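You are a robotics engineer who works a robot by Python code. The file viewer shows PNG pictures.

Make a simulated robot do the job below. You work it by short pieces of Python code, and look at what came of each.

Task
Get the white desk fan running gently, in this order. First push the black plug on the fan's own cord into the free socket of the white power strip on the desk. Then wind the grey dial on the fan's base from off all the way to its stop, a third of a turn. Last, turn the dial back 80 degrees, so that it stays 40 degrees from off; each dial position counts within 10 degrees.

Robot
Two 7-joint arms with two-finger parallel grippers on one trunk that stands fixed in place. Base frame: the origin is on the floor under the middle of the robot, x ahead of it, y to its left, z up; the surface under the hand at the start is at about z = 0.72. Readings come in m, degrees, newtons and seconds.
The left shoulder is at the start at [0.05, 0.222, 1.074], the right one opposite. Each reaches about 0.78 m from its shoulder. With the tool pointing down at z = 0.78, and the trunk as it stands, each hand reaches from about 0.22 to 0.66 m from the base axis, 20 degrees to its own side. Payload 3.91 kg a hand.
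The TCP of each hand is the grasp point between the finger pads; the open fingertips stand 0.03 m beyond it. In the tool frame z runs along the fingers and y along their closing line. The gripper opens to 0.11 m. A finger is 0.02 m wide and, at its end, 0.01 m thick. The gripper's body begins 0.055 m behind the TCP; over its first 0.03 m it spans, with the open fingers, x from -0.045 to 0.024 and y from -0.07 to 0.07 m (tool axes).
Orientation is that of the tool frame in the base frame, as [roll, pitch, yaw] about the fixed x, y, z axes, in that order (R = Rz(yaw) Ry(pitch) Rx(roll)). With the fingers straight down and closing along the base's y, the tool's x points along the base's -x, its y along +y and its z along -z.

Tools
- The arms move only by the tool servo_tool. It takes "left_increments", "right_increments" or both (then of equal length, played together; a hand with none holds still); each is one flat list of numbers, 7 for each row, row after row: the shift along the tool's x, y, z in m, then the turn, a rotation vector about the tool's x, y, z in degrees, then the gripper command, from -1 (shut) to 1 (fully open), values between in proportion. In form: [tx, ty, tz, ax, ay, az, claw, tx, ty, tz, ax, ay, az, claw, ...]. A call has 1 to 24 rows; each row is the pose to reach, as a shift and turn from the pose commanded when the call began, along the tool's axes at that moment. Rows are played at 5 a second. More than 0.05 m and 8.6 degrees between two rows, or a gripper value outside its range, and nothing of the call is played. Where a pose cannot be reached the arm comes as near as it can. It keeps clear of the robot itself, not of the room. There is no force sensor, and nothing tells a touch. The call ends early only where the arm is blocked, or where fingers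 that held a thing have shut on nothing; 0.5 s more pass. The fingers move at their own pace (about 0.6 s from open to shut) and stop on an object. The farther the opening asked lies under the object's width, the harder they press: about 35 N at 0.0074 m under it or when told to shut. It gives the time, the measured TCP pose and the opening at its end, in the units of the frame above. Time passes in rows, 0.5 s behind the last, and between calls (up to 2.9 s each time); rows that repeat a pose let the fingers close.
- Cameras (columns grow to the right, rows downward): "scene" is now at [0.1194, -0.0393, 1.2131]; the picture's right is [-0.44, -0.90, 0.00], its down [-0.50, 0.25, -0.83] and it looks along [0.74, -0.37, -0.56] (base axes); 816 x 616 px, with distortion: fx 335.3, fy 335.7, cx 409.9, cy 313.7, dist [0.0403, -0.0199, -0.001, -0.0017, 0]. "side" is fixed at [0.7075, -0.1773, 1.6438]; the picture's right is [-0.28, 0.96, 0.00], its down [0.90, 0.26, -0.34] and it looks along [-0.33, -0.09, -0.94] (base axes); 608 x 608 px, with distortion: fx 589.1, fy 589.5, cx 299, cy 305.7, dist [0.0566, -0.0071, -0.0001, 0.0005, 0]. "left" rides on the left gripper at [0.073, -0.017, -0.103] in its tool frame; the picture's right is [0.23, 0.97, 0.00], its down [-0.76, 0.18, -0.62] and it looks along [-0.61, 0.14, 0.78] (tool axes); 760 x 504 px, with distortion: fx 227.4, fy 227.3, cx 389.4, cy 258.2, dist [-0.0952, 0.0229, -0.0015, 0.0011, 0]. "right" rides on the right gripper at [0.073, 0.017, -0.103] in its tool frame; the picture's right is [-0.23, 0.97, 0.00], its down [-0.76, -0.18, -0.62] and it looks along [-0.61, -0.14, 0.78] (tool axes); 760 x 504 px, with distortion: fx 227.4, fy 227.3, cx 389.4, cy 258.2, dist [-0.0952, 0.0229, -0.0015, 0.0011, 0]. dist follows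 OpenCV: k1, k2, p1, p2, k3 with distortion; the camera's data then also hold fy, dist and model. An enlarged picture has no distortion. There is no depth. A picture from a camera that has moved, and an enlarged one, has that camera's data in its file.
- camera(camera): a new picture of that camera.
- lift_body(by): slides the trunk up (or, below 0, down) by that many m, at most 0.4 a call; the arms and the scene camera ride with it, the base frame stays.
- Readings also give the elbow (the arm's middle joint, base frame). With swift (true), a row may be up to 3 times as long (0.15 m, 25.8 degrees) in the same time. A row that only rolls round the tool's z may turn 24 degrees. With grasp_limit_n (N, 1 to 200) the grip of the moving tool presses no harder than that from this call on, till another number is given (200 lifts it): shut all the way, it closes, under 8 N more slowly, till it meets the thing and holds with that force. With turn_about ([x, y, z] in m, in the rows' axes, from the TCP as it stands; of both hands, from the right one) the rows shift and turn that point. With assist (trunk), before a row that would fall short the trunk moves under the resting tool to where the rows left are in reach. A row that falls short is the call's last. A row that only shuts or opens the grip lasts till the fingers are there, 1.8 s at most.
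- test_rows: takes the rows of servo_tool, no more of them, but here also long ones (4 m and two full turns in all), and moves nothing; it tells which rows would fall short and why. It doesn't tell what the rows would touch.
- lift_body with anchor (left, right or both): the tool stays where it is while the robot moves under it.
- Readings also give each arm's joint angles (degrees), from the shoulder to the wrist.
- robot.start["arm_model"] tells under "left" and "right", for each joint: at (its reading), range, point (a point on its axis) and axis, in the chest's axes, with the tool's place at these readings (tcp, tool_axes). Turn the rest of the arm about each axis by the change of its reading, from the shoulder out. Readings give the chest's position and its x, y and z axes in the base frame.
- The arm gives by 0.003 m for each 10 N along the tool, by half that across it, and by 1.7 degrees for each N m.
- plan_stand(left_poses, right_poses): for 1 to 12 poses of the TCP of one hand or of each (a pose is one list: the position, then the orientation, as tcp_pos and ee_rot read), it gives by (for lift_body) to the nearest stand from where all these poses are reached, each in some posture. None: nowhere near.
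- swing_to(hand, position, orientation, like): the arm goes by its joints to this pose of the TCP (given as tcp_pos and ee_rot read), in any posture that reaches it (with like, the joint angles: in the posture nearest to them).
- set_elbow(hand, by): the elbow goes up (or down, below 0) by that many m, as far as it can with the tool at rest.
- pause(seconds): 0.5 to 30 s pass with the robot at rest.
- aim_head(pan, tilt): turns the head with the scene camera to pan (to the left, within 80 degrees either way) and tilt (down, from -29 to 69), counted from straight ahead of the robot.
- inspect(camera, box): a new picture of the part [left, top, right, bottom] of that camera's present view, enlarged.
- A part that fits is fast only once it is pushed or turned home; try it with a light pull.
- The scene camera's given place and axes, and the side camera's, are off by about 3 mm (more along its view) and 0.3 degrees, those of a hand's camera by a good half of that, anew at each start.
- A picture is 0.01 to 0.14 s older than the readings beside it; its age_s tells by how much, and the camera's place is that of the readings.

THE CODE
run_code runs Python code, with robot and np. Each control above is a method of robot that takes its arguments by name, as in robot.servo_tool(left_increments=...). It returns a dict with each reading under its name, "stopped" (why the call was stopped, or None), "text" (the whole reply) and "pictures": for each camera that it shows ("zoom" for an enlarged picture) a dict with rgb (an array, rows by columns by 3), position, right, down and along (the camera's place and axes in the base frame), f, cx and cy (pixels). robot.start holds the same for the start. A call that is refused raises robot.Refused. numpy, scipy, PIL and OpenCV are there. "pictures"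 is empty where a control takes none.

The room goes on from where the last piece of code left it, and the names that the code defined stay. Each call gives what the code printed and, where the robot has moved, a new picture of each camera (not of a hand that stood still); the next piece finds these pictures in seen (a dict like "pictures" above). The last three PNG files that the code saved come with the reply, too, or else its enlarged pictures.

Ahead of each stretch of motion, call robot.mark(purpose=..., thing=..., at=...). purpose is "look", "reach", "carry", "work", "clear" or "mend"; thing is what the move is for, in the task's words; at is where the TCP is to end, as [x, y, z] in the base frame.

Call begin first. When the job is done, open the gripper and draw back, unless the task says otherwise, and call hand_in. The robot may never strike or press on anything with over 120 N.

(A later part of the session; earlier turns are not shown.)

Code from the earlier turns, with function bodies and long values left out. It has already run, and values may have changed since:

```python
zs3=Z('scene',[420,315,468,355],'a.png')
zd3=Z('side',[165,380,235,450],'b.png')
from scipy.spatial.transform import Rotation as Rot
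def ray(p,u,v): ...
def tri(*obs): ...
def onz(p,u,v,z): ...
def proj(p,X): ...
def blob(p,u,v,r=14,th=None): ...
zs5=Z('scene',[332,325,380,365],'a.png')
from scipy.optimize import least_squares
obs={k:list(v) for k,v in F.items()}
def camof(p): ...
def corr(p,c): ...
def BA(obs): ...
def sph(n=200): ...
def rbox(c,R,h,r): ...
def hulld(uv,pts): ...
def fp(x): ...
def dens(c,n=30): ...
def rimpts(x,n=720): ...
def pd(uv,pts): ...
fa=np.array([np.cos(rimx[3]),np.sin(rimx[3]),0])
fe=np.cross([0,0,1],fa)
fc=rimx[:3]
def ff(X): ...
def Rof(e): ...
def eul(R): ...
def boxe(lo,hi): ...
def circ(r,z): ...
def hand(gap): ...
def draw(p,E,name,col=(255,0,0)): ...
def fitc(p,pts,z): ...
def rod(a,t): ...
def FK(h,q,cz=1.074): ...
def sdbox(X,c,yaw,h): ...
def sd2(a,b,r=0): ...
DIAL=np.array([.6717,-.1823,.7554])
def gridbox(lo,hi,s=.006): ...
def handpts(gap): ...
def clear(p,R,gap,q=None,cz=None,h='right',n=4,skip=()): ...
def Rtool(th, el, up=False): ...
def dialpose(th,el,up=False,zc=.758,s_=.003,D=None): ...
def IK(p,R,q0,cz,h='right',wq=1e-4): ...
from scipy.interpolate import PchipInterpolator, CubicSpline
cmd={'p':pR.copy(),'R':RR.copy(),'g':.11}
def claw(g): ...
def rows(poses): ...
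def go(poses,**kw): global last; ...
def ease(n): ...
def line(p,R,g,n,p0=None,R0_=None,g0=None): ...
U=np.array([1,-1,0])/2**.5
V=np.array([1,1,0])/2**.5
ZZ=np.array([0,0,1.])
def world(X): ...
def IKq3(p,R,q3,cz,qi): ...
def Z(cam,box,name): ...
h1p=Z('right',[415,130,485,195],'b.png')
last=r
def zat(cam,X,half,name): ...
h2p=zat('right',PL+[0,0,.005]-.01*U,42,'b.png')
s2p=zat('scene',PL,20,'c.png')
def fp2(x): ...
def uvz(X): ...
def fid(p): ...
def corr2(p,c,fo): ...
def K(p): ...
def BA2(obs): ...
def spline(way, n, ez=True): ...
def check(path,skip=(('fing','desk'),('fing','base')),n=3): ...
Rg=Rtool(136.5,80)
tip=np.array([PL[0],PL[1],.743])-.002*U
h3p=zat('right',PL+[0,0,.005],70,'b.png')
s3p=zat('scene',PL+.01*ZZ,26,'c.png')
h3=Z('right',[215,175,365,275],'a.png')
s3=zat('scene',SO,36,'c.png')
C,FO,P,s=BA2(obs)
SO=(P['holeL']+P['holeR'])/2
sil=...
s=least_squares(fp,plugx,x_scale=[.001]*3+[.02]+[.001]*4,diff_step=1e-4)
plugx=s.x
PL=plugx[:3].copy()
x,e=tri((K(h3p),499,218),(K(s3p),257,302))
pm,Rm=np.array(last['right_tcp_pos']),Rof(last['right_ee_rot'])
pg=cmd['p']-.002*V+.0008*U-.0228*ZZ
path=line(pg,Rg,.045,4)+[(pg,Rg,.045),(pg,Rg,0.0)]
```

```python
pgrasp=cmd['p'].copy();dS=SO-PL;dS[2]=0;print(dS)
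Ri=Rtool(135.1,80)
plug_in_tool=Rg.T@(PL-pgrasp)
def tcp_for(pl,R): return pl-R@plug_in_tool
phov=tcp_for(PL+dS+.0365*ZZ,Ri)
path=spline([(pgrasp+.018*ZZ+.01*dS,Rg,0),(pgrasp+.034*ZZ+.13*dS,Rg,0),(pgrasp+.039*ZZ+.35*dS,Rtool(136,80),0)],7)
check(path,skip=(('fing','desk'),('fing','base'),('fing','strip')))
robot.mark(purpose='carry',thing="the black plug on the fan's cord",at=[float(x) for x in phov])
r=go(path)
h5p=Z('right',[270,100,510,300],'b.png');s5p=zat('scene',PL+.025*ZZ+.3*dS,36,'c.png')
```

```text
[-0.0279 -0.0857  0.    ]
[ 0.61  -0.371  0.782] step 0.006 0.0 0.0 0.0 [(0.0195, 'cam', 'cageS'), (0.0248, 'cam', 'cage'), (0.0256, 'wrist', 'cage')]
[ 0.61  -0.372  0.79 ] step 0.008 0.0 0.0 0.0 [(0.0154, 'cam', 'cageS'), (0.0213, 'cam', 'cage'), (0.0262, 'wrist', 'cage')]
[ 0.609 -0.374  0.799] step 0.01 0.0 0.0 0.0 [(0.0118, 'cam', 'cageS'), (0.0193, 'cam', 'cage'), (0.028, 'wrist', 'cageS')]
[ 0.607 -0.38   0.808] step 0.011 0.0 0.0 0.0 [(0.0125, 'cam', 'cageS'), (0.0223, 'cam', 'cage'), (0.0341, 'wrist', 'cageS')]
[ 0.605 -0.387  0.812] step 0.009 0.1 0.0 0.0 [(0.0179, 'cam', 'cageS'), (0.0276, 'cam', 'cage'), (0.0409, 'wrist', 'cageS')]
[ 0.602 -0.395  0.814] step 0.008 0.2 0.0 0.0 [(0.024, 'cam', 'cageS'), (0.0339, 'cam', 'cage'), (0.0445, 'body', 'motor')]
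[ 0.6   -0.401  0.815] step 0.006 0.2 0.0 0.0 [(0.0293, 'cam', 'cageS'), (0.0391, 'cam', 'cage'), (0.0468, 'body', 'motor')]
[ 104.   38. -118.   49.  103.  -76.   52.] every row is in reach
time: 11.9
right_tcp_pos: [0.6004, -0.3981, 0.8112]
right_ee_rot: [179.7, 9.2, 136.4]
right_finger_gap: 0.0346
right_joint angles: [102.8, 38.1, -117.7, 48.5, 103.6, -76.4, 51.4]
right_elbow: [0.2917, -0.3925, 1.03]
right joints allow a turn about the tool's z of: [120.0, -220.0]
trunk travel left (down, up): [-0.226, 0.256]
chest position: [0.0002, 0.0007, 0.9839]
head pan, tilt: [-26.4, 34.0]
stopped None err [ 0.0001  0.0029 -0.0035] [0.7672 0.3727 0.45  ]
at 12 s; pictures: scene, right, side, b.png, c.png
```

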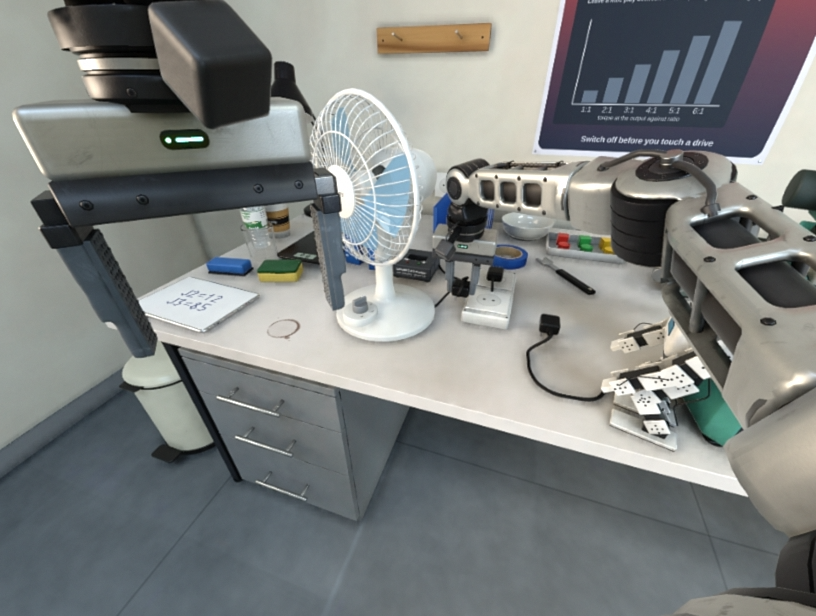

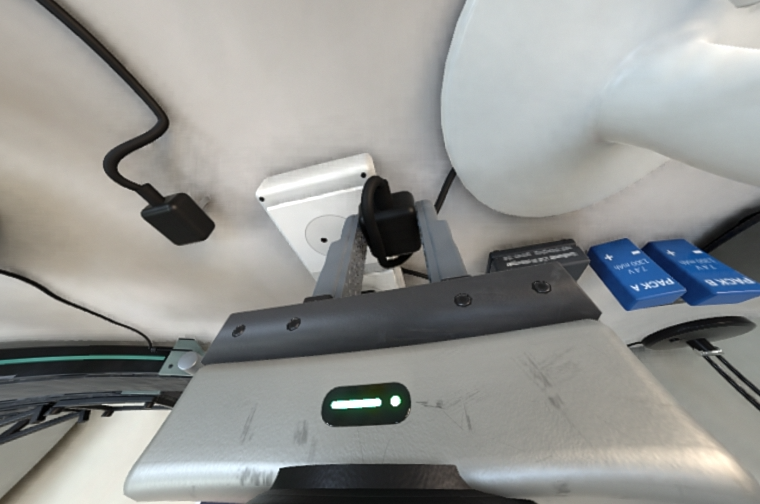

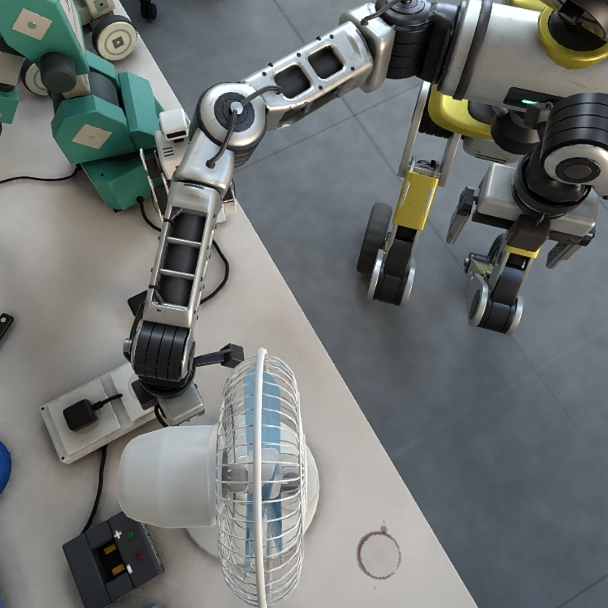

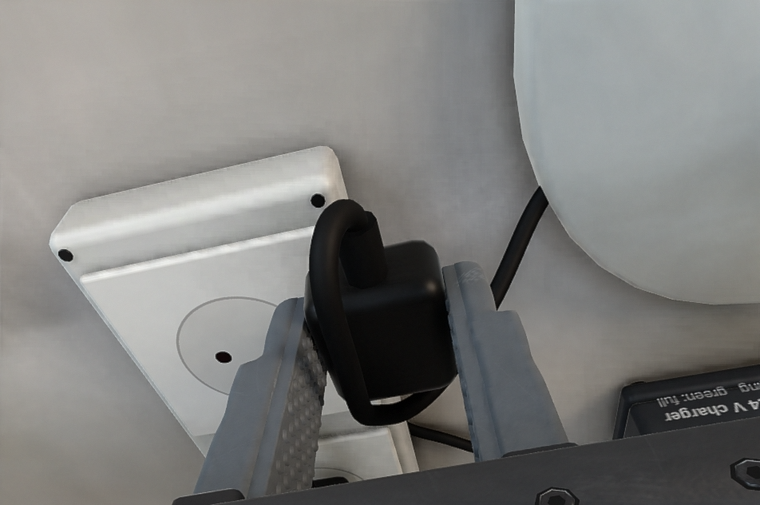

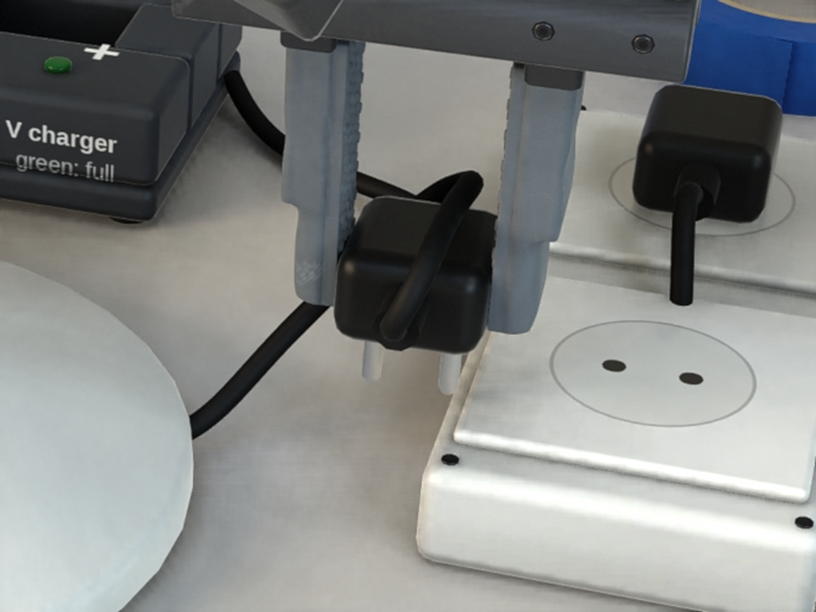

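```python
pm,Rm=np.array(last['right_tcp_pos']),Rof(last['right_ee_rot']);PLn=pm+Rm@plug_in_tool
s5d=zat('scene',DIAL+[0,-.015,.01],20,'a.png')
l5=zat('left',PLn-.01*ZZ+.01*V,30,'b.png')
d5=Z('side',[110,350,230,470],'c.png')
```

```text
at 13 s; pictures: a.png, b.png, c.png
```

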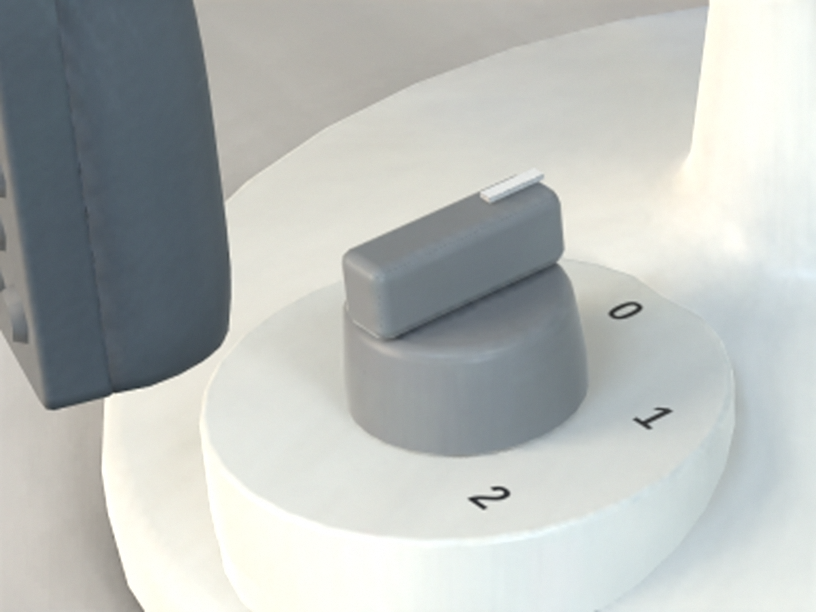

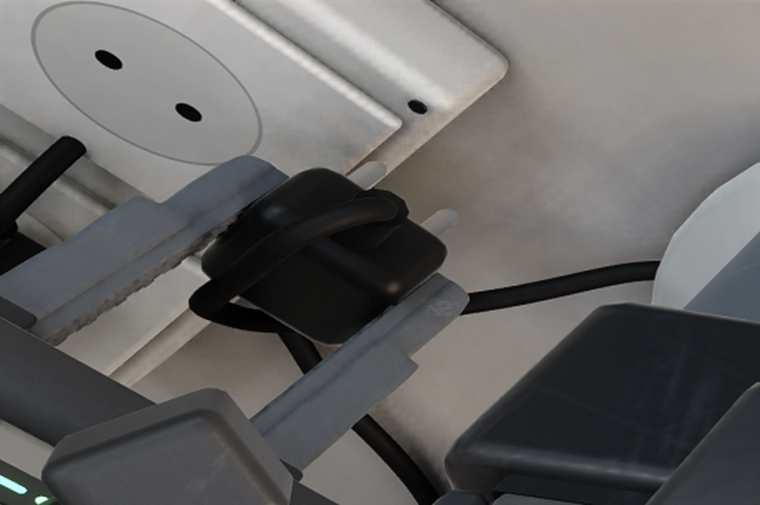

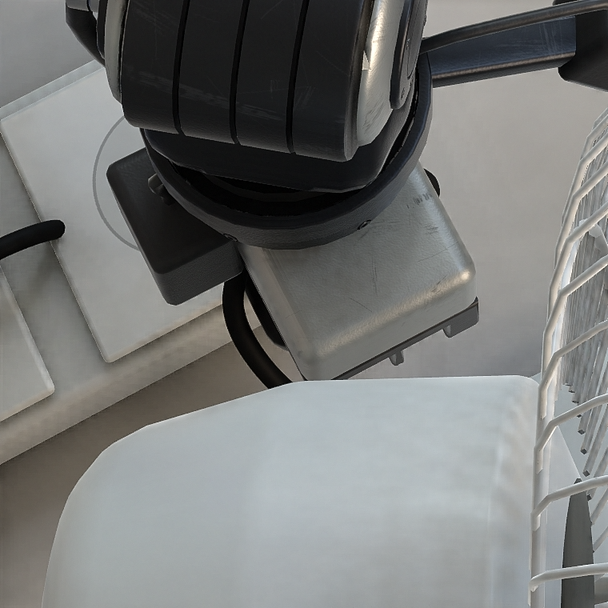

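```python
zp=P['0'][2]
def fanpose(p,uvs):
    X=np.array([onz(K(p),*uv,zp) for uv in uvs])[:,:2];Y=np.array([P[k][:2] for k in '012'])
    a=X-X.mean(0);b=Y-Y.mean(0);ang=np.arctan2((b[:,0]*a[:,1]-b[:,1]*a[:,0]).sum(),(a*b).sum())
    R2=Rot.from_euler('z',ang).as_matrix()[:2,:2];return R2,X.mean(0)-R2@Y.mean(0),np.degrees(ang)
DIAL0=np.array([*fitc(K(zs5),[(277,330),(295,362),(335,382),(385,387),(440,376),(485,348),(503,308)],zp)[0][:2],zp]);print(DIAL0,P['0']+P['2']-P['1'])
R2,t2,ang=fanpose(s5d,[(625,310),(654,417),(489,497)]);BASE0=DIAL0-.066*fa
print('fan turn',ang,'dial shift',R2@DIAL0[:2]+t2-DIAL0[:2],'base shift',R2@BASE0[:2]+t2-BASE0[:2])
def rel(X): return np.array([(X-PLn)@U,(X-PLn)@V,X[2]-PLn[2]])
ch=[(545,195),(520,240),(500,295),(445,385),(420,402),(390,414),(362,413),(345,370),(328,300),(325,240),(345,210)]
cl5=[(658,270),(600,280),(540,292),(470,302),(400,315),(280,325),(235,318),(202,303),(240,268),(290,237),(340,215),(385,205)]
for u,v in ch:
    c=sorted(((tri((K(h5p),u,v),(K(l5),*q)),q) for q in dens(cl5,15)),key=lambda t:t[0][1][0])
    out=[c[0]]
    for k in c[1:12]:
        if all(np.linalg.norm(k[1]-o[1])>40 for o in out) and k[0][1][0]<.0005: out.append(k)
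    print((u,v),[(rel(o[0][0]),o[1].round()) for o in out])
print('PLn',PLn,'pin',rel(tri((K(s5p),373,374),(K(l5),448,217))[0]),rel(tri((K(s5p),449,387),(K(l5),377,169))[0]))
print('attach',tri((K(s5p),192,425),(K(h5p),545,195)))
```

```text
[ 0.6701 -0.1835  0.7567] [ 0.6706 -0.1833  0.7567]
fan turn 2.295707581952733 dial shift [-0.0048 -0.0189] base shift [-0.0022 -0.0182]
(545, 195) [(array([ 0.0031,  0.0577, -0.0566]), array([658., 270.]))]
(520, 240) [(array([ 0.0209,  0.0511, -0.0594]), array([612., 278.]))]
(500, 295) [(array([ 0.0461,  0.0434, -0.0619]), array([549., 290.]))]
(445, 385) [(array([ 0.0485,  0.0158, -0.0198]), array([349., 319.]))]
(420, 402) [(array([ 0.2725, -0.0086, -0.2161]), array([375., 207.])), (array([0.027 , 0.0072, 0.0059]), array([280., 325.]))]
(390, 414) [(array([ 0.0185, -0.0006,  0.0161]), array([233., 317.])), (array([ 0.0926, -0.0112, -0.0492]), array([254., 259.]))]
(362, 413) [(array([ 0.0102, -0.0068,  0.0215]), array([205., 300.]))]
(345, 370) [(array([-0.0298, -0.0012,  0.0467]), array([223., 313.])), (array([-0.0067, -0.0071,  0.0221]), array([235., 273.]))]
(328, 300) [(array([-0.0275, -0.0056,  0.0222]), array([283., 241.])), (array([-0.0557,  0.0032,  0.0617]), array([245., 320.]))]
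(325, 240) [(array([-0.0394, -0.0031,  0.019 ]), array([329., 220.])), (array([-0.0667,  0.006 ,  0.0669]), array([264., 322.]))]
(345, 210) [(array([-0.0389,  0.0009,  0.0077]), array([382., 206.])), (array([-0.0688,  0.0089,  0.0658]), array([289., 324.]))]
PLn [ 0.6047 -0.4008  0.7863] pin [ 0.0084  0.0114 -0.0355] [ 0.0077 -0.0079 -0.035 ]
attach (array([ 0.6482, -0.3628,  0.7293]), array([0.0015, 0.0015]))
at 13 s; pictures: none, as the robot has not moved
```

```python
fc0,fa0=fc.copy()+(DIAL0-DIAL),fa.copy()
def setfan(R2,t2):
    global fc,fa,fe,DIAL
    fc=np.array([*(R2@fc0[:2]+t2),fc0[2]]);fa=np.array([*(R2@fa0[:2]),0]);fe=np.cross([0,0,1],fa);DIAL=np.array([*(R2@DIAL0[:2]+t2),DIAL0[2]])
setfan(R2,t2)
ATT0=PL-.002*U+.0432*V;ATT0[2]=.729;ATT=np.array([*(R2@ATT0[:2]+t2),.729]);print('ATT',ATT)
Rpl=Rg.T@Rot.from_euler('z',-43.5,degrees=True).as_matrix()   # plug axes in the tool
def plugE(c,R):
    E=[e@R.T+c for e in boxe([-.02,-.018,-.0116],[.02,.018,.0116])]
    for s_ in(-1,1): E.append(np.array([[0,s_*.0095,-.0116],[0,s_*.0095,-.030]])@R.T+c)
    E.append(circ(.005,-.035)[:,[2,0,1]]@R.T+c);return E
E=plugE(PLn,Rm@Rpl)
draw(K(h5p),E,'a.png');draw(K(s5p),E,'b.png');draw(K(l5),E,'c.png')
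def cordneed(p,R):
    c=p+R@plug_in_tool;Q=R@Rpl;a=Q.T@(ATT-c)
    return a.round(3),round(np.linalg.norm(a-[.025,.02,-.01]),3),round(np.linalg.norm(a-[.027,.007,.006]),3),'pinz',round((c+Q@[0,0,-.03])[2],3)
print(cordneed(pm,Rm))
def restpose(pin,th,tilt):
    R=Rtool(th,80-tilt);Q=R@Rpl;c=np.array(pin)+Q@[0,0,.028];return tcp_for(c,R),R
q=np.array(last['right_joint angles'])
for th in (155,165,175,185):
  for pin in ([.582,-.347,.723],[.575,-.345,.723]):
    p,R=restpose(pin,th,36);qq,e=IK(p,R,q,.984)
    print(th,pin,cordneed(p,R),qq.round(0),clear(p,R,.046,qq,.984,n=5))
```

```text
ATT [ 0.6453 -0.3619  0.729 ]
(array([ 0.003,  0.056, -0.058]), np.float64(0.063), np.float64(0.084), 'pinz', np.float64(0.756))
155 [0.582, -0.347, 0.723] (array([ 0.055,  0.013, -0.061]), np.float64(0.059), np.float64(0.072), 'pinz', np.float64(0.721)) [  97.   57. -116.  105.   38.  -64.   94.] [(-0.0128, 'elbow', 'toy'), (0.0072, 'fing', 'base'), (0.0146, 'fing', 'desk'), (0.0234, 'fing', 'strip'), (0.0304, 'fore', 'toy')]
155 [0.575, -0.345, 0.723] (array([ 0.061,  0.014, -0.065]), np.float64(0.066), np.float64(0.079), 'pinz', np.float64(0.721)) [  97.   57. -116.  106.   38.  -65.   94.] [(-0.0135, 'elbow', 'toy'), (0.0119, 'fing', 'base'), (0.0146, 'fing', 'desk'), (0.0276, 'fore', 'toy'), (0.0298, 'fing', 'strip')]
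165 [0.582, -0.347, 0.723] (array([ 0.056,  0.002, -0.061]), np.float64(0.063), np.float64(0.074), 'pinz', np.float64(0.721)) [  95.   62. -114.  106.   38.  -55.   83.] [(-0.0273, 'elbow', 'toy'), (0.0026, 'fore', 'toy'), (0.0121, 'fing', 'base'), (0.0146, 'fing', 'desk'), (0.0175, 'fing', 'strip')]
165 [0.575, -0.345, 0.723] (array([ 0.062,  0.002, -0.066]), np.float64(0.069), np.float64(0.08), 'pinz', np.float64(0.721)) [  95.   63. -114.  108.   37.  -55.   83.] [(-0.0279, 'elbow', 'toy'), (-0.0006, 'fore', 'toy'), (0.0146, 'fing', 'desk'), (0.0166, 'fing', 'base'), (0.0239, 'fing', 'strip')]
175 [0.582, -0.347, 0.723] (array([ 0.056, -0.009, -0.061]), np.float64(0.066), np.float64(0.075), 'pinz', np.float64(0.721)) [  95.   67. -113.  105.   42.  -45.   69.] [(-0.0356, 'elbow', 'toy'), (-0.0206, 'fore', 'toy'), (0.012, 'fing', 'strip'), (0.0146, 'fing', 'desk'), (0.0168, 'fing', 'base')]
175 [0.575, -0.345, 0.723] (array([ 0.061, -0.011, -0.065]), np.float64(0.073), np.float64(0.081), 'pinz', np.float64(0.721)) [  95.   67. -113.  107.   41.  -45.   70.] [(-0.038, 'elbow', 'toy'), (-0.023, 'fore', 'toy'), (0.0146, 'fing', 'desk'), (0.0184, 'fing', 'strip'), (0.021, 'fing', 'base')]
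185 [0.582, -0.347, 0.723] (array([ 0.053, -0.02 , -0.059]), np.float64(0.07), np.float64(0.076), 'pinz', np.float64(0.721)) [  98.   69. -117.  103.   51.  -34.   53.] [(-0.0428, 'elbow', 'toy'), (-0.0278, 'fore', 'toy'), (0.0071, 'fing', 'strip'), (0.0146, 'fing', 'desk'), (0.0211, 'fing', 'base')]
185 [0.575, -0.345, 0.723] (array([ 0.059, -0.023, -0.063]), np.float64(0.077), np.float64(0.082), 'pinz', np.float64(0.721)) [  98.   70. -117.  105.   49.  -34.   54.] [(-0.0422, 'elbow', 'toy'), (-0.0272, 'fore', 'toy'), (0.0133, 'fing', 'strip'), (0.0146, 'fing', 'desk'), (0.0252, 'fing', 'base')]
at 13 s; pictures: a.png, b.png, c.png
```

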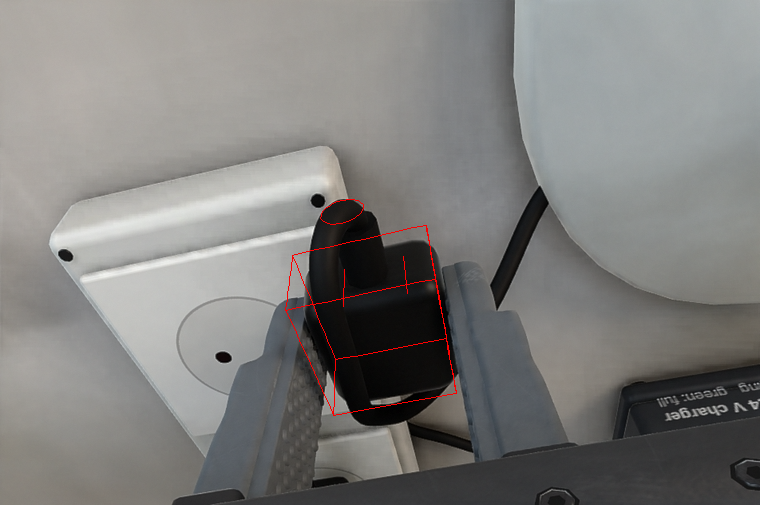

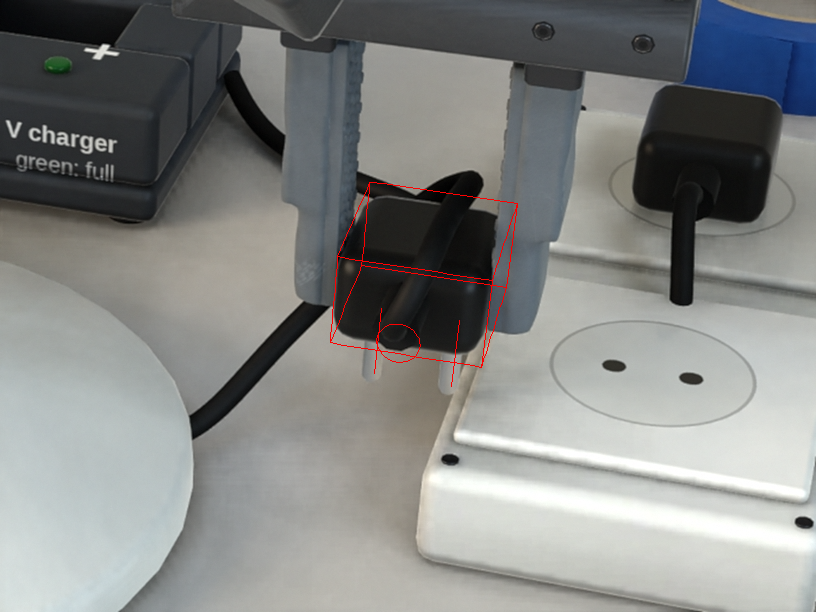

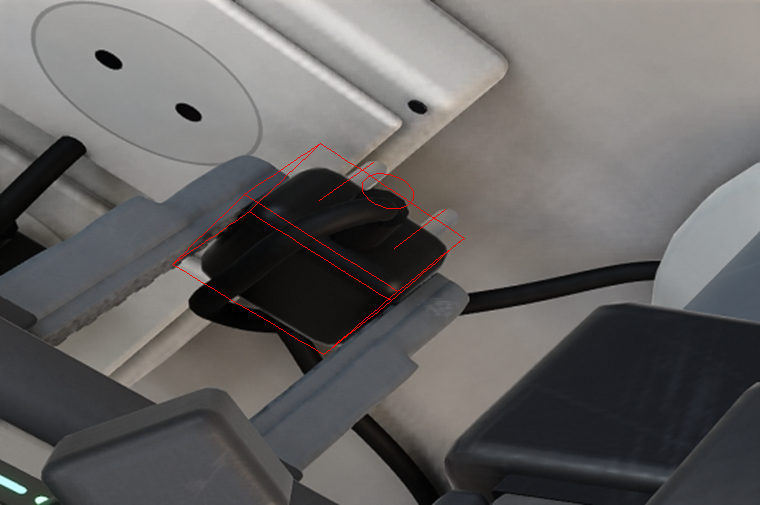

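```python
q=np.array(last['right_joint angles'])
pr,Rr=restpose([.585,-.348,.7235],162,35)
def plugpose(c,th,tilt):
    R=Rtool(th,80-tilt);return tcp_for(np.array(c),R),R,0
print('rest centre',pr+Rr@plug_in_tool)
way=[plugpose([.603,-.386,.779],146,4),plugpose([.590,-.366,.763],158,20),plugpose([.574,-.348,.752],162,32),(pr,Rr,0)]
path=spline(way,14)
for q3 in (-135,-145,-155):
    qq,e=IKq3(cmd['p'],cmd['R'],q3,.984,q);print(q3,qq.round(0),FK('right',qq,.984)[2][3])
    for i,(p,R,g) in enumerate(path):
        qq,e=IK(p,R,qq,.984)
        c=p+R@plug_in_tool;Q=R@Rpl;B_=np.concatenate([gridbox([-.02,-.018,-.0116],[.02,.018,.0116]),gridbox([-.0025,-.012,-.03],[.0025,.012,-.0116])])@Q.T+c
        if q3==-145 or i==len(path)-1: print('  ',cordneed(p,R)[1:],world(B_)['strip'].min().round(3),clear(p,R,.036,qq,.984,n=4,skip=(('fing','desk'),)))
    print(qq.round(0),FK('right',qq,.984)[2][3])
    p=pr+.055*(Rr@Rpl)[:,2]-.035*(Rr@Rpl)[:,1];qq,e=IK(p,Rr,qq,.984);print(qq.round(0),FK('right',qq,.984)[2][3],clear(p,Rr,.036,qq,.984,n=4))
```

```text
rest centre [ 0.5697 -0.343   0.7464]
-135 [ 110.   35. -135.   49.  117.  -71.   50.] [ 0.2927 -0.3811  1.055 ]
   (np.float64(0.058), np.float64(0.07), 'pinz', np.float64(0.722)) 0.02 [(0.0117, 'fing', 'base'), (0.0183, 'fing', 'strip'), (0.0465, 'cam', 'desk'), (0.0473, 'elbow', 'toy')]
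[ 119.   49. -147.  104.   43.  -45.  102.] [ 0.2383 -0.4387  1.0675]
[ 129.   62. -147.  115.   46.  -51.   89.] [ 0.1767 -0.4801  1.0663] [(0.0299, 'elbow', 'toy'), (0.0419, 'fore', 'toy'), (0.0512, 'fing', 'strip'), (0.0599, 'elbow', 'teal')]
-145 [ 112.   32. -145.   49.  126.  -67.   48.] [ 0.2955 -0.3705  1.0676]
   (np.float64(0.064), np.float64(0.084), 'pinz', np.float64(0.758)) 0.006 [(0.0155, 'cam', 'cageS'), (0.021, 'cam', 'cage'), (0.0261, 'wrist', 'cageS'), (0.0293, 'fore', 'cageS')]
   (np.float64(0.059), np.float64(0.079), 'pinz', np.float64(0.755)) 0.003 [(0.0203, 'wrist', 'cageS'), (0.021, 'cam', 'cageS'), (0.0235, 'body', 'cageS'), (0.0239, 'wrist', 'cage')]
   (np.float64(0.053), np.float64(0.074), 'pinz', np.float64(0.752)) 0.001 [(0.0128, 'wrist', 'cageS'), (0.0155, 'body', 'cageS'), (0.016, 'wrist', 'cage'), (0.0207, 'body', 'cage')]
   (np.float64(0.048), np.float64(0.068), 'pinz', np.float64(0.749)) 0.004 [(0.0038, 'wrist', 'cageS'), (0.0071, 'wrist', 'cage'), (0.0082, 'body', 'cageS'), (0.0183, 'body', 'cage')]
   (np.float64(0.043), np.float64(0.064), 'pinz', np.float64(0.745)) 0.007 [(-0.0059, 'wrist', 'cageS'), (-0.0011, 'wrist', 'cage'), (0.0093, 'body', 'cageS'), (0.0153, 'fing', 'strip')]
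   (np.float64(0.04), np.float64(0.06), 'pinz', np.float64(0.741)) 0.005 [(0.0026, 'wrist', 'cageS'), (0.0055, 'wrist', 'cage'), (0.0097, 'body', 'cageS'), (0.0107, 'fing', 'strip')]
   (np.float64(0.04), np.float64(0.059), 'pinz', np.float64(0.738)) 0.002 [(0.0062, 'fing', 'strip'), (0.0087, 'body', 'cageS'), (0.0188, 'wrist', 'cageS'), (0.019, 'body', 'cage')]
   (np.float64(0.04), np.float64(0.058), 'pinz', np.float64(0.735)) 0.004 [(0.0045, 'fing', 'strip'), (0.0199, 'body', 'cageS'), (0.0223, 'fing', 'base'), (0.0233, 'body', 'cage')]
   (np.float64(0.043), np.float64(0.059), 'pinz', np.float64(0.733)) 0.008 [(0.0042, 'fing', 'strip'), (0.019, 'fing', 'base'), (0.0318, 'body', 'cage'), (0.032, 'body', 'cageS')]
   (np.float64(0.047), np.float64(0.062), 'pinz', np.float64(0.73)) 0.011 [(0.0062, 'fing', 'strip'), (0.0167, 'fing', 'base'), (0.043, 'body', 'cage'), (0.044, 'body', 'cageS')]
   (np.float64(0.052), np.float64(0.065), 'pinz', np.float64(0.728)) 0.015 [(0.0087, 'fing', 'strip'), (0.0151, 'fing', 'base'), (0.0536, 'body', 'cage'), (0.0541, 'box', 'cageS')]
   (np.float64(0.055), np.float64(0.068), 'pinz', np.float64(0.726)) 0.017 [(0.0124, 'fing', 'strip'), (0.0139, 'fing', 'base'), (0.0532, 'elbow', 'toy'), (0.0586, 'cam', 'desk')]
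   (np.float64(0.057), np.float64(0.069), 'pinz', np.float64(0.724)) 0.019 [(0.0127, 'fing', 'base'), (0.0158, 'fing', 'strip'), (0.0497, 'elbow', 'toy'), (0.0516, 'cam', 'desk')]
   (np.float64(0.058), np.float64(0.07), 'pinz', np.float64(0.722)) 0.02 [(0.0117, 'fing', 'base'), (0.0183, 'fing', 'strip'), (0.0465, 'cam', 'desk'), (0.0473, 'elbow', 'toy')]
[ 119.   49. -147.  104.   43.  -45.  102.] [ 0.2383 -0.4387  1.0675]
[ 129.   62. -147.  115.   46.  -51.   89.] [ 0.1767 -0.4801  1.0663] [(0.0299, 'elbow', 'toy'), (0.0419, 'fore', 'toy'), (0.0512, 'fing', 'strip'), (0.0599, 'elbow', 'teal')]
-155 [ 113.   31. -147.   49.  128.  -67.   47.] [ 0.2961 -0.3681  1.0699]
   (np.float64(0.058), np.float64(0.07), 'pinz', np.float64(0.722)) 0.02 [(0.0117, 'fing', 'base'), (0.0183, 'fing', 'strip'), (0.0465, 'cam', 'desk'), (0.0473, 'elbow', 'toy')]
[ 119.   49. -147.  104.   43.  -45.  102.] [ 0.2383 -0.4387  1.0675]
[ 129.   62. -147.  115.   46.  -51.   89.] [ 0.1767 -0.4801  1.0663] [(0.0299, 'elbow', 'toy'), (0.0419, 'fore', 'toy'), (0.0512, 'fing', 'strip'), (0.0599, 'elbow', 'teal')]
at 13 s; pictures: none, as the robot has not moved
```

```python
from scipy.optimize import minimize
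PB=np.concatenate([gridbox([-.02,-.018,-.0116],[.02,.018,.0116]),gridbox([-.0025,-.012,-.03],[.0025,.012,-.0116])])
pr,Rr=restpose([.586,-.349,.7235],160,35)
def mk(x): return spline([plugpose(x[0:3]/1000,x[3],x[4]),plugpose(x[5:8]/1000,x[8],x[9]),(pr,Rr,0)],14)
def cost(x):
    c_=0;pp=cmd['p'];Rp=cmd['R']
    for p,R,g in mk(x):
        c=p+R@plug_in_tool;Q=R@Rpl;a=Q.T@(ATT-c)
        c_+=max(0,np.linalg.norm(a-[.025,.02,-.01])-.060)**2*4+max(0,np.linalg.norm(a-[.027,.007,.006])-.080)**2*4
        c_+=max(0,.006-world(PB@Q.T+c)['strip'].min())**2*4
        for d,k,o in clear(p,R,.036,n=5,skip=(('fing','desk'),)): c_+=max(0,.014-d)**2
        c_+=.01*(np.sum((p-pp)**2)+.02*Rot.from_matrix(R@Rp.T).magnitude()**2);pp,Rp=p,R
    return c_*1e6
s=minimize(cost,np.array([600,-390,783,160,12,590,-365,765,166,27.]),method='Powell',options={'maxfev':500,'xtol':.3,'ftol':1e-3});print(s.x,s.fun)
path=mk(s.x);qq,e=IKq3(cmd['p'],cmd['R'],-138,.984,q);print(FK('right',qq,.984)[2][3])
for p,R,g in path:
    qq,e=IK(p,R,qq,.984);c=p+R@plug_in_tool
    print(cordneed(p,R)[1:3],world(PB@(R@Rpl).T+c)['strip'].min().round(3),clear(p,R,.036,qq,.984,n=4,skip=(('fing','desk'),)))
```

```text
[ 624.4087 -379.2643  774.434   176.0546   -3.586   576.0929 -368.0633  773.9745  171.9023   14.4202] 71.61096073024673
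[ 0.2935 -0.3782  1.0589]
(np.float64(0.061), np.float64(0.081)) 0.005 [(0.0163, 'cam', 'cageS'), (0.025, 'cam', 'cage'), (0.0291, 'fing', 'strip'), (0.0318, 'body', 'cage')]
(np.float64(0.052), np.float64(0.072)) 0.006 [(0.0236, 'cam', 'cageS'), (0.0257, 'wrist', 'motor'), (0.0262, 'fing', 'strip'), (0.0285, 'body', 'cageS')]
(np.float64(0.044), np.float64(0.064)) 0.013 [(0.0201, 'wrist', 'motor'), (0.0229, 'fing', 'strip'), (0.0252, 'body', 'cageS'), (0.026, 'body', 'yoke')]
(np.float64(0.038), np.float64(0.057)) 0.016 [(0.0169, 'wrist', 'motor'), (0.0197, 'fing', 'strip'), (0.0225, 'body', 'cageS'), (0.0239, 'body', 'yoke')]
(np.float64(0.035), np.float64(0.053)) 0.015 [(0.0156, 'wrist', 'motor'), (0.0181, 'fing', 'strip'), (0.0202, 'body', 'cageS'), (0.0238, 'body', 'yoke')]
(np.float64(0.034), np.float64(0.051)) 0.014 [(0.0171, 'body', 'cageS'), (0.0171, 'fing', 'strip'), (0.0212, 'wrist', 'motor'), (0.0246, 'body', 'cage')]
(np.float64(0.038), np.float64(0.053)) 0.009 [(0.0149, 'body', 'cageS'), (0.0149, 'fing', 'strip'), (0.0222, 'body', 'cage'), (0.0236, 'wrist', 'cageS')]
(np.float64(0.049), np.float64(0.063)) 0.006 [(0.0132, 'body', 'cageS'), (0.0141, 'fing', 'strip'), (0.0159, 'wrist', 'cageS'), (0.0235, 'body', 'cage')]
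(np.float64(0.058), np.float64(0.072)) 0.006 [(0.0148, 'fing', 'strip'), (0.0277, 'body', 'cageS'), (0.0319, 'body', 'cage'), (0.0412, 'fing', 'base')]
(np.float64(0.06), np.float64(0.074)) 0.009 [(0.0153, 'fing', 'strip'), (0.0378, 'body', 'cageS'), (0.0382, 'fing', 'base'), (0.0383, 'body', 'cage')]
(np.float64(0.06), np.float64(0.073)) 0.011 [(0.0144, 'fing', 'strip'), (0.0316, 'fing', 'base'), (0.0469, 'body', 'cage'), (0.0478, 'body', 'cageS')]
(np.float64(0.058), np.float64(0.072)) 0.013 [(0.013, 'fing', 'strip'), (0.0238, 'fing', 'base'), (0.0461, 'elbow', 'toy'), (0.0555, 'box', 'cageS')]
(np.float64(0.057), np.float64(0.07)) 0.016 [(0.0146, 'fing', 'strip'), (0.0164, 'fing', 'base'), (0.0383, 'elbow', 'toy'), (0.0571, 'fore', 'toy')]
(np.float64(0.056), np.float64(0.069)) 0.019 [(0.0104, 'fing', 'base'), (0.0179, 'fing', 'strip'), (0.0339, 'elbow', 'toy'), (0.0465, 'cam', 'desk')]
at 13 s; pictures: none, as the robot has not moved
```

```python
path=mk(np.array([611,-386,780,168,2,584,-368,771,172,16.]));qq,e=IKq3(cmd['p'],cmd['R'],-138,.984,q);Rp=cmd['R']
for p,R,g in path:
    qq,e=IK(p,R,qq,.984);c=p+R@plug_in_tool
    print(round(np.degrees(Rot.from_matrix(R@Rp.T).magnitude()),1),cordneed(p,R)[1:3],world(PB@(R@Rpl).T+c)['strip'].min().round(3),clear(p,R,.036,qq,.984,n=3,skip=(('fing','desk'),)));Rp=R
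print(robot.test_rows(right_increments=rows(path))['text'])
```

```text
5.9 (np.float64(0.064), np.float64(0.084)) 0.007 [(0.0201, 'cam', 'cageS'), (0.0272, 'cam', 'cage'), (0.0303, 'fing', 'strip')]
7.3 (np.float64(0.059), np.float64(0.079)) 0.005 [(0.0267, 'body', 'cageS'), (0.0287, 'fing', 'strip'), (0.0296, 'body', 'cage')]
7.7 (np.float64(0.053), np.float64(0.073)) 0.004 [(0.0224, 'body', 'cageS'), (0.0266, 'fing', 'strip'), (0.0293, 'body', 'cage')]
6.7 (np.float64(0.048), np.float64(0.068)) 0.006 [(0.0209, 'body', 'cageS'), (0.0242, 'fing', 'strip'), (0.0305, 'body', 'cage')]
4.2 (np.float64(0.044), np.float64(0.063)) 0.01 [(0.0204, 'body', 'cageS'), (0.0215, 'fing', 'strip'), (0.0292, 'body', 'cage')]
2.9 (np.float64(0.042), np.float64(0.06)) 0.012 [(0.0182, 'body', 'cageS'), (0.0185, 'fing', 'strip'), (0.0224, 'wrist', 'cageS')]
4.8 (np.float64(0.044), np.float64(0.061)) 0.009 [(0.0119, 'wrist', 'cageS'), (0.0152, 'fing', 'strip'), (0.0159, 'body', 'cageS')]
5.3 (np.float64(0.05), np.float64(0.065)) 0.007 [(0.0118, 'fing', 'strip'), (0.0206, 'body', 'cageS'), (0.028, 'body', 'cage')]
4.4 (np.float64(0.053), np.float64(0.067)) 0.007 [(0.0091, 'fing', 'strip'), (0.0329, 'fing', 'base'), (0.0335, 'body', 'cageS')]
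4.3 (np.float64(0.055), np.float64(0.068)) 0.009 [(0.0094, 'fing', 'strip'), (0.0284, 'fing', 'base'), (0.0438, 'body', 'cage')]
4.5 (np.float64(0.056), np.float64(0.068)) 0.012 [(0.01, 'fing', 'strip'), (0.0235, 'fing', 'base'), (0.0455, 'elbow', 'toy')]
4.5 (np.float64(0.056), np.float64(0.069)) 0.015 [(0.0111, 'fing', 'strip'), (0.0187, 'fing', 'base'), (0.038, 'elbow', 'toy')]
4.1 (np.float64(0.057), np.float64(0.069)) 0.018 [(0.0141, 'fing', 'base'), (0.0145, 'fing', 'strip'), (0.0306, 'elbow', 'toy')]
3.3 (np.float64(0.056), np.float64(0.069)) 0.019 [(0.0104, 'fing', 'base'), (0.0179, 'fing', 'strip'), (0.0232, 'elbow', 'toy')]
every row is in reach
at 13 s; pictures: scene, side
```

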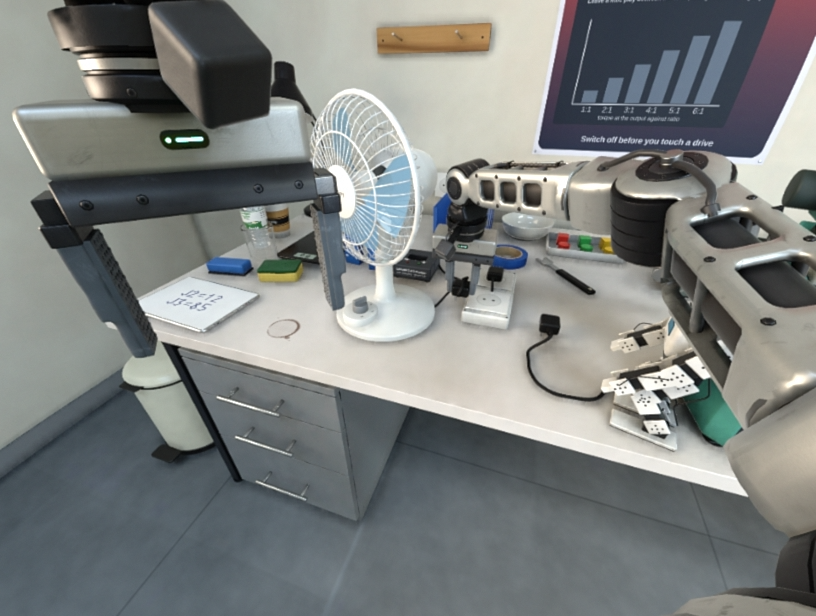

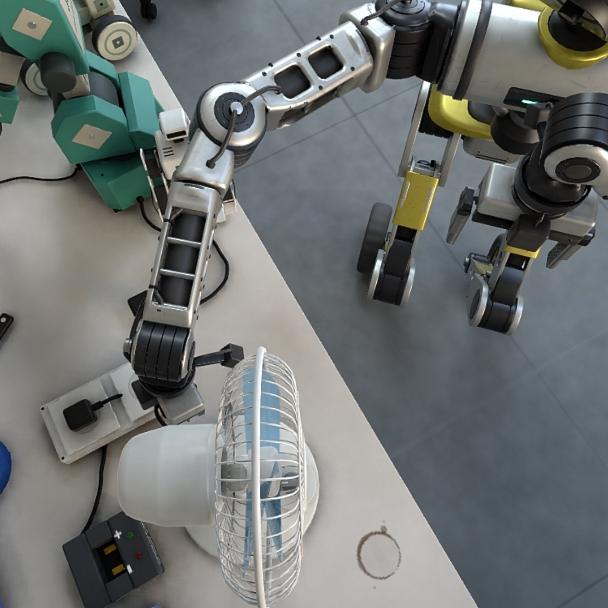

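```python
robot.mark(purpose='mend',thing="the black plug on the fan's cord",at=[float(x) for x in pr])
path=mk(np.array([611,-386,781,168,2,583,-368,772,172,16.]))
r=go(path[:5])
r=robot.set_elbow(hand='right',by=.035);last=r;print(r['text'])
h6p=Z('right',[270,100,510,300],'b.png');s6p=zat('scene',np.array([.611,-.38,.77]),36,'c.png');s6d=zat('scene',DIAL+[0,0,.01],20,'a.png')
```

```text
time: 14.2
right_tcp_pos: [0.6053, -0.3852, 0.8068]
right_ee_rot: [-179.8, 12.0, 168.0]
right_finger_gap: 0.0346
right_joint angles: [102.5, 41.5, -115.2, 54.5, 102.7, -71.2, 22.8]
right_elbow: [0.2808, -0.4065, 1.0245]
right joints allow a turn about the tool's z of: [150.0, -190.0]
trunk travel left (down, up): [-0.226, 0.256]
chest position: [-0.0011, -0.0, 0.9837]
head pan, tilt: [-26.4, 34.0]
stopped None err [0.0006 0.0007 0.001 ] [-0.2068 -0.0212  0.1008]
time: 15.2
left_tcp_pos: [0.3406, -0.0283, 1.0159]
left_ee_rot: [180.0, 0.0, -179.9]
left_finger_gap: 0.11
left_joint angles: [112.8, 7.4, -72.5, 89.7, -66.1, 109.1, -90.0]
left_elbow: [0.323, 0.2403, 1.1055]
right_tcp_pos: [0.6054, -0.3853, 0.807]
right_ee_rot: [-179.8, 11.9, 168.0]
right_finger_gap: 0.0346
right_joint angles: [111.2, 36.5, -137.3, 54.4, 120.6, -63.2, 19.3]
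right_elbow: [0.2851, -0.3859, 1.0597]
trunk travel left (down, up): [-0.226, 0.256]
chest position: [-0.0011, -0.0, 0.9839]
chest axes: [[1.0, 0.0, -0.0001], [0.0, 1.0, 0.0001], [0.0001, -0.0001, 1.0]]
head pan, tilt: [-26.4, 34.0]
at 15 s; pictures: scene, right, side, b.png, c.png, a.png
```

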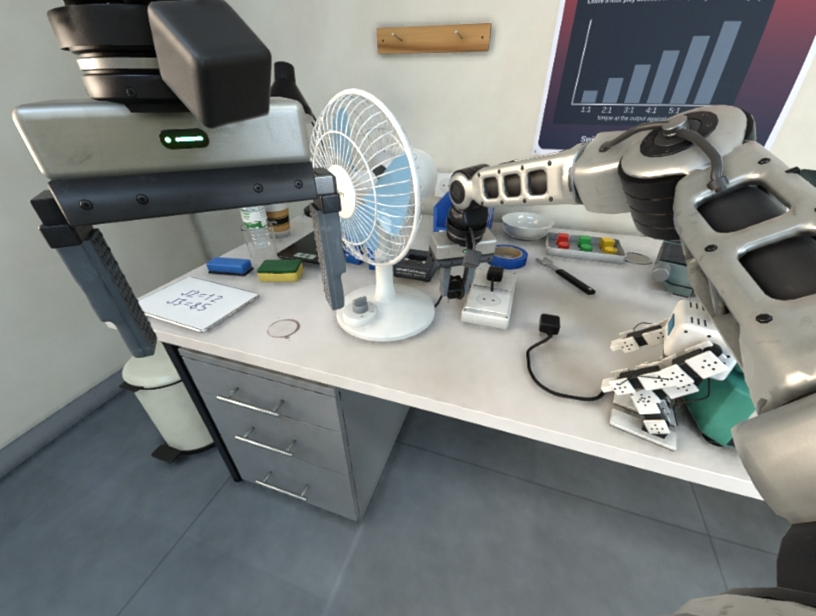

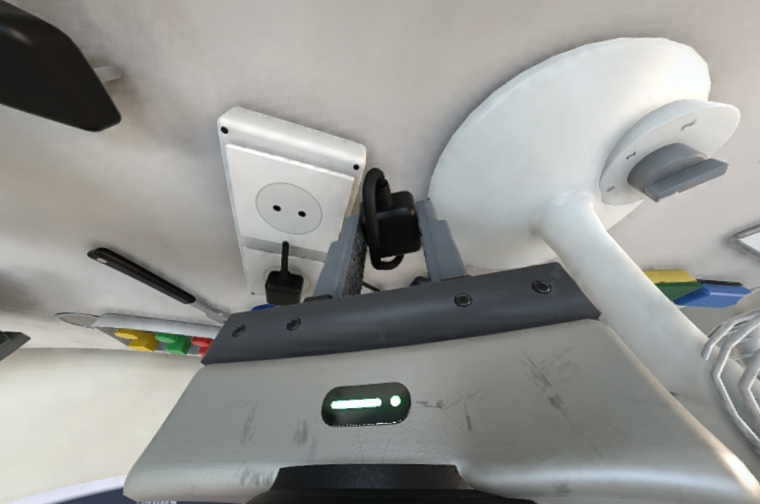

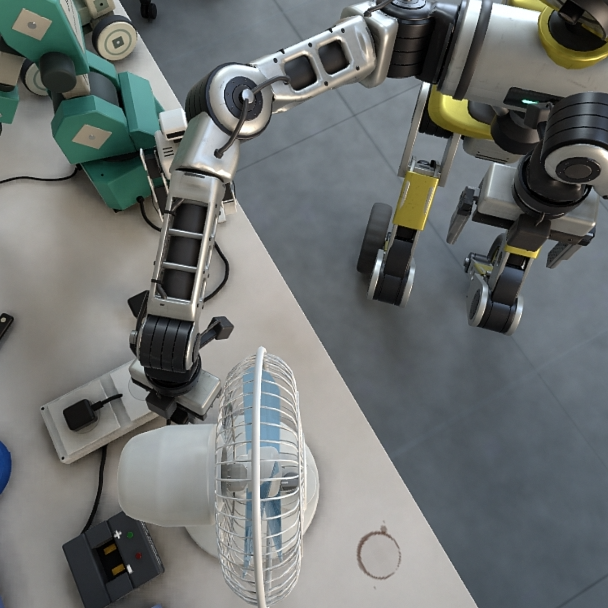

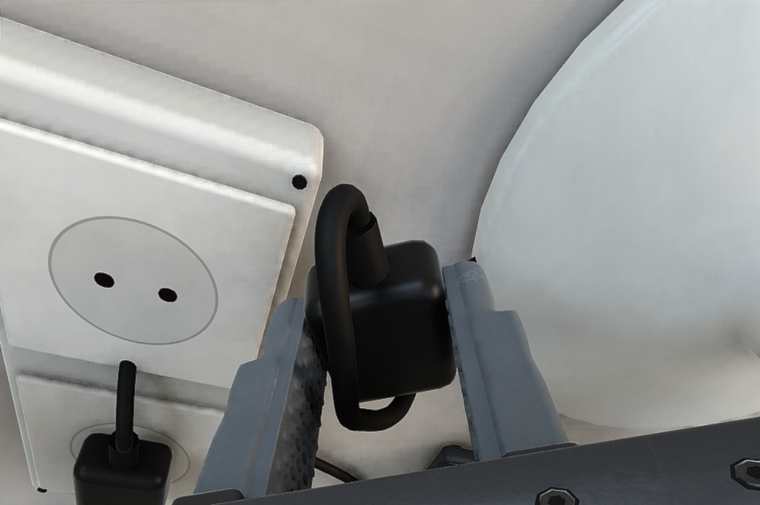

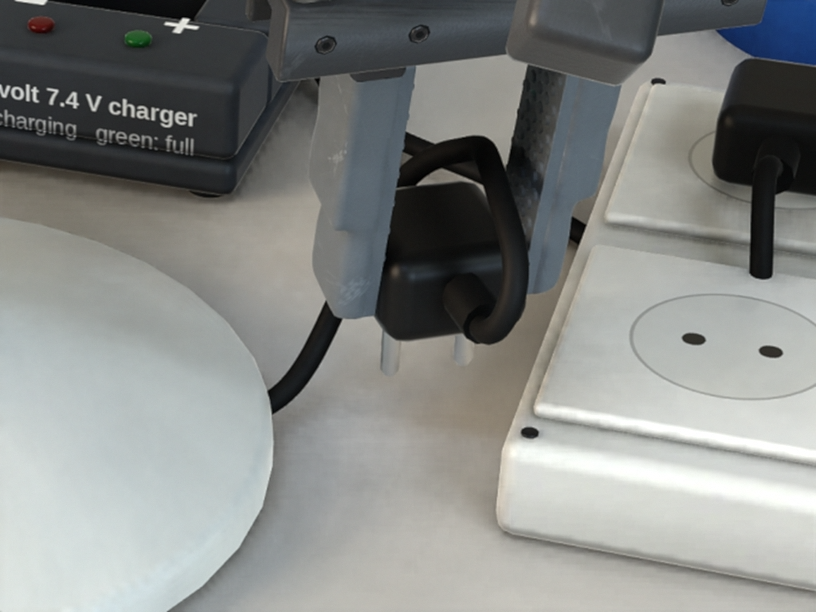

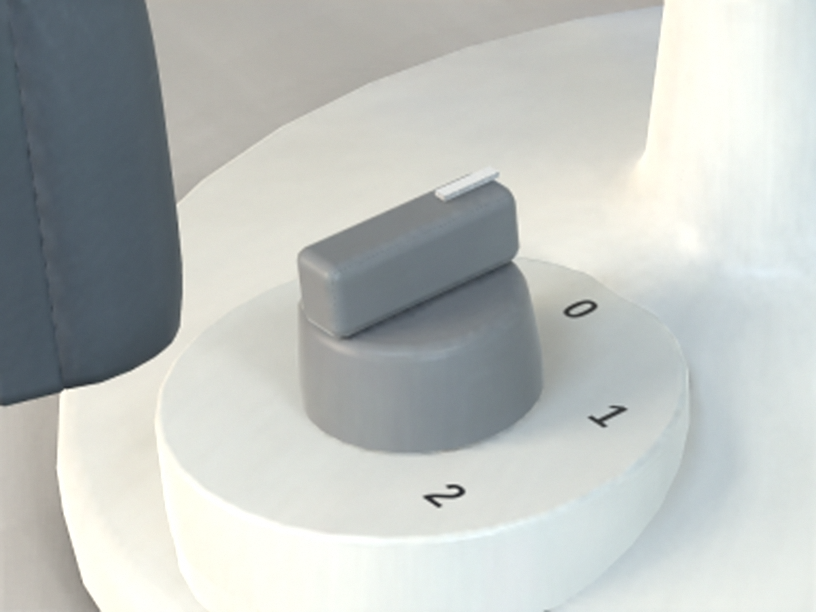

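```python
R2,t2,ang=fanpose(s6d,[(580,308),(608,415),(444,495)]);print(ang,R2@BASE0[:2]+t2-BASE0[:2]);setfan(R2,t2);ATT=np.array([*(R2@ATT0[:2]+t2),.729])
check(path[5:],skip=(('fing','desk'),))
robot.mark(purpose='mend',thing="the black plug on the fan's cord",at=[float(x) for x in pr])
r=go(path[5:])
h7p=Z('right',[270,100,510,300],'b.png');s7p=zat('scene',np.array([.58,-.345,.75]),36,'c.png');d7=zat('side',np.array([.58,-.345,.75]),60,'a.png')
```

```text
2.304953317097627 [-0.002  -0.0184]
[ 0.6   -0.381  0.803] step 0.007 2.9 0.0 0.0 [(0.0177, 'body', 'cageS'), (0.0195, 'fing', 'strip'), (0.0223, 'wrist', 'cageS')]
[ 0.587 -0.376  0.8  ] step 0.014 4.8 0.0 0.0 [(0.0123, 'wrist', 'cageS'), (0.0153, 'body', 'cageS'), (0.0163, 'fing', 'strip')]
[ 0.575 -0.37   0.796] step 0.014 5.2 0.0 0.0 [(0.0128, 'fing', 'strip'), (0.0209, 'body', 'cageS'), (0.0281, 'body', 'cage')]
[ 0.568 -0.364  0.792] step 0.01 4.3 0.0 0.0 [(0.0113, 'fing', 'strip'), (0.0338, 'body', 'cageS'), (0.0354, 'body', 'cage')]
[ 0.563 -0.358  0.786] step 0.01 4.3 0.0 0.0 [(0.0114, 'fing', 'strip'), (0.0309, 'fing', 'base'), (0.0439, 'body', 'cage')]
[ 0.559 -0.352  0.78 ] step 0.01 4.5 0.0 0.0 [(0.0118, 'fing', 'strip'), (0.0259, 'fing', 'base'), (0.0511, 'box', 'cageS')]
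[ 0.556 -0.347  0.774] step 0.009 4.5 0.0 0.0 [(0.013, 'fing', 'strip'), (0.0208, 'fing', 'base'), (0.0479, 'elbow', 'toy')]
[ 0.554 -0.342  0.768] step 0.008 4.1 0.0 0.0 [(0.0161, 'fing', 'base'), (0.0163, 'fing', 'strip'), (0.0418, 'elbow', 'toy')]
[ 0.553 -0.338  0.764] step 0.006 3.3 0.0 0.0 [(0.0124, 'fing', 'base'), (0.0195, 'fing', 'strip'), (0.0345, 'elbow', 'toy')]
[ 114.   51. -140.  104.   43.  -50.   99.] every row is in reach
time: 17.3
right_tcp_pos: [0.5522, -0.3385, 0.7628]
right_ee_rot: [179.7, 44.9, 160.0]
right_finger_gap: 0.0346
right_joint angles: [102.2, 57.4, -122.6, 103.9, 41.0, -55.6, 89.7]
right_elbow: [0.2218, -0.4659, 1.0112]
right joints allow a turn about the tool's z of: [90.0, -270.0]
trunk travel left (down, up): [-0.226, 0.256]
chest position: [-0.0, -0.0002, 0.985]
head pan, tilt: [-26.4, 34.0]
stopped None err [-0.0009 -0.0005 -0.0009] [0.2337 0.0214 0.2119]
at 17 s; pictures: scene, right, side, b.png, c.png, a.png
```

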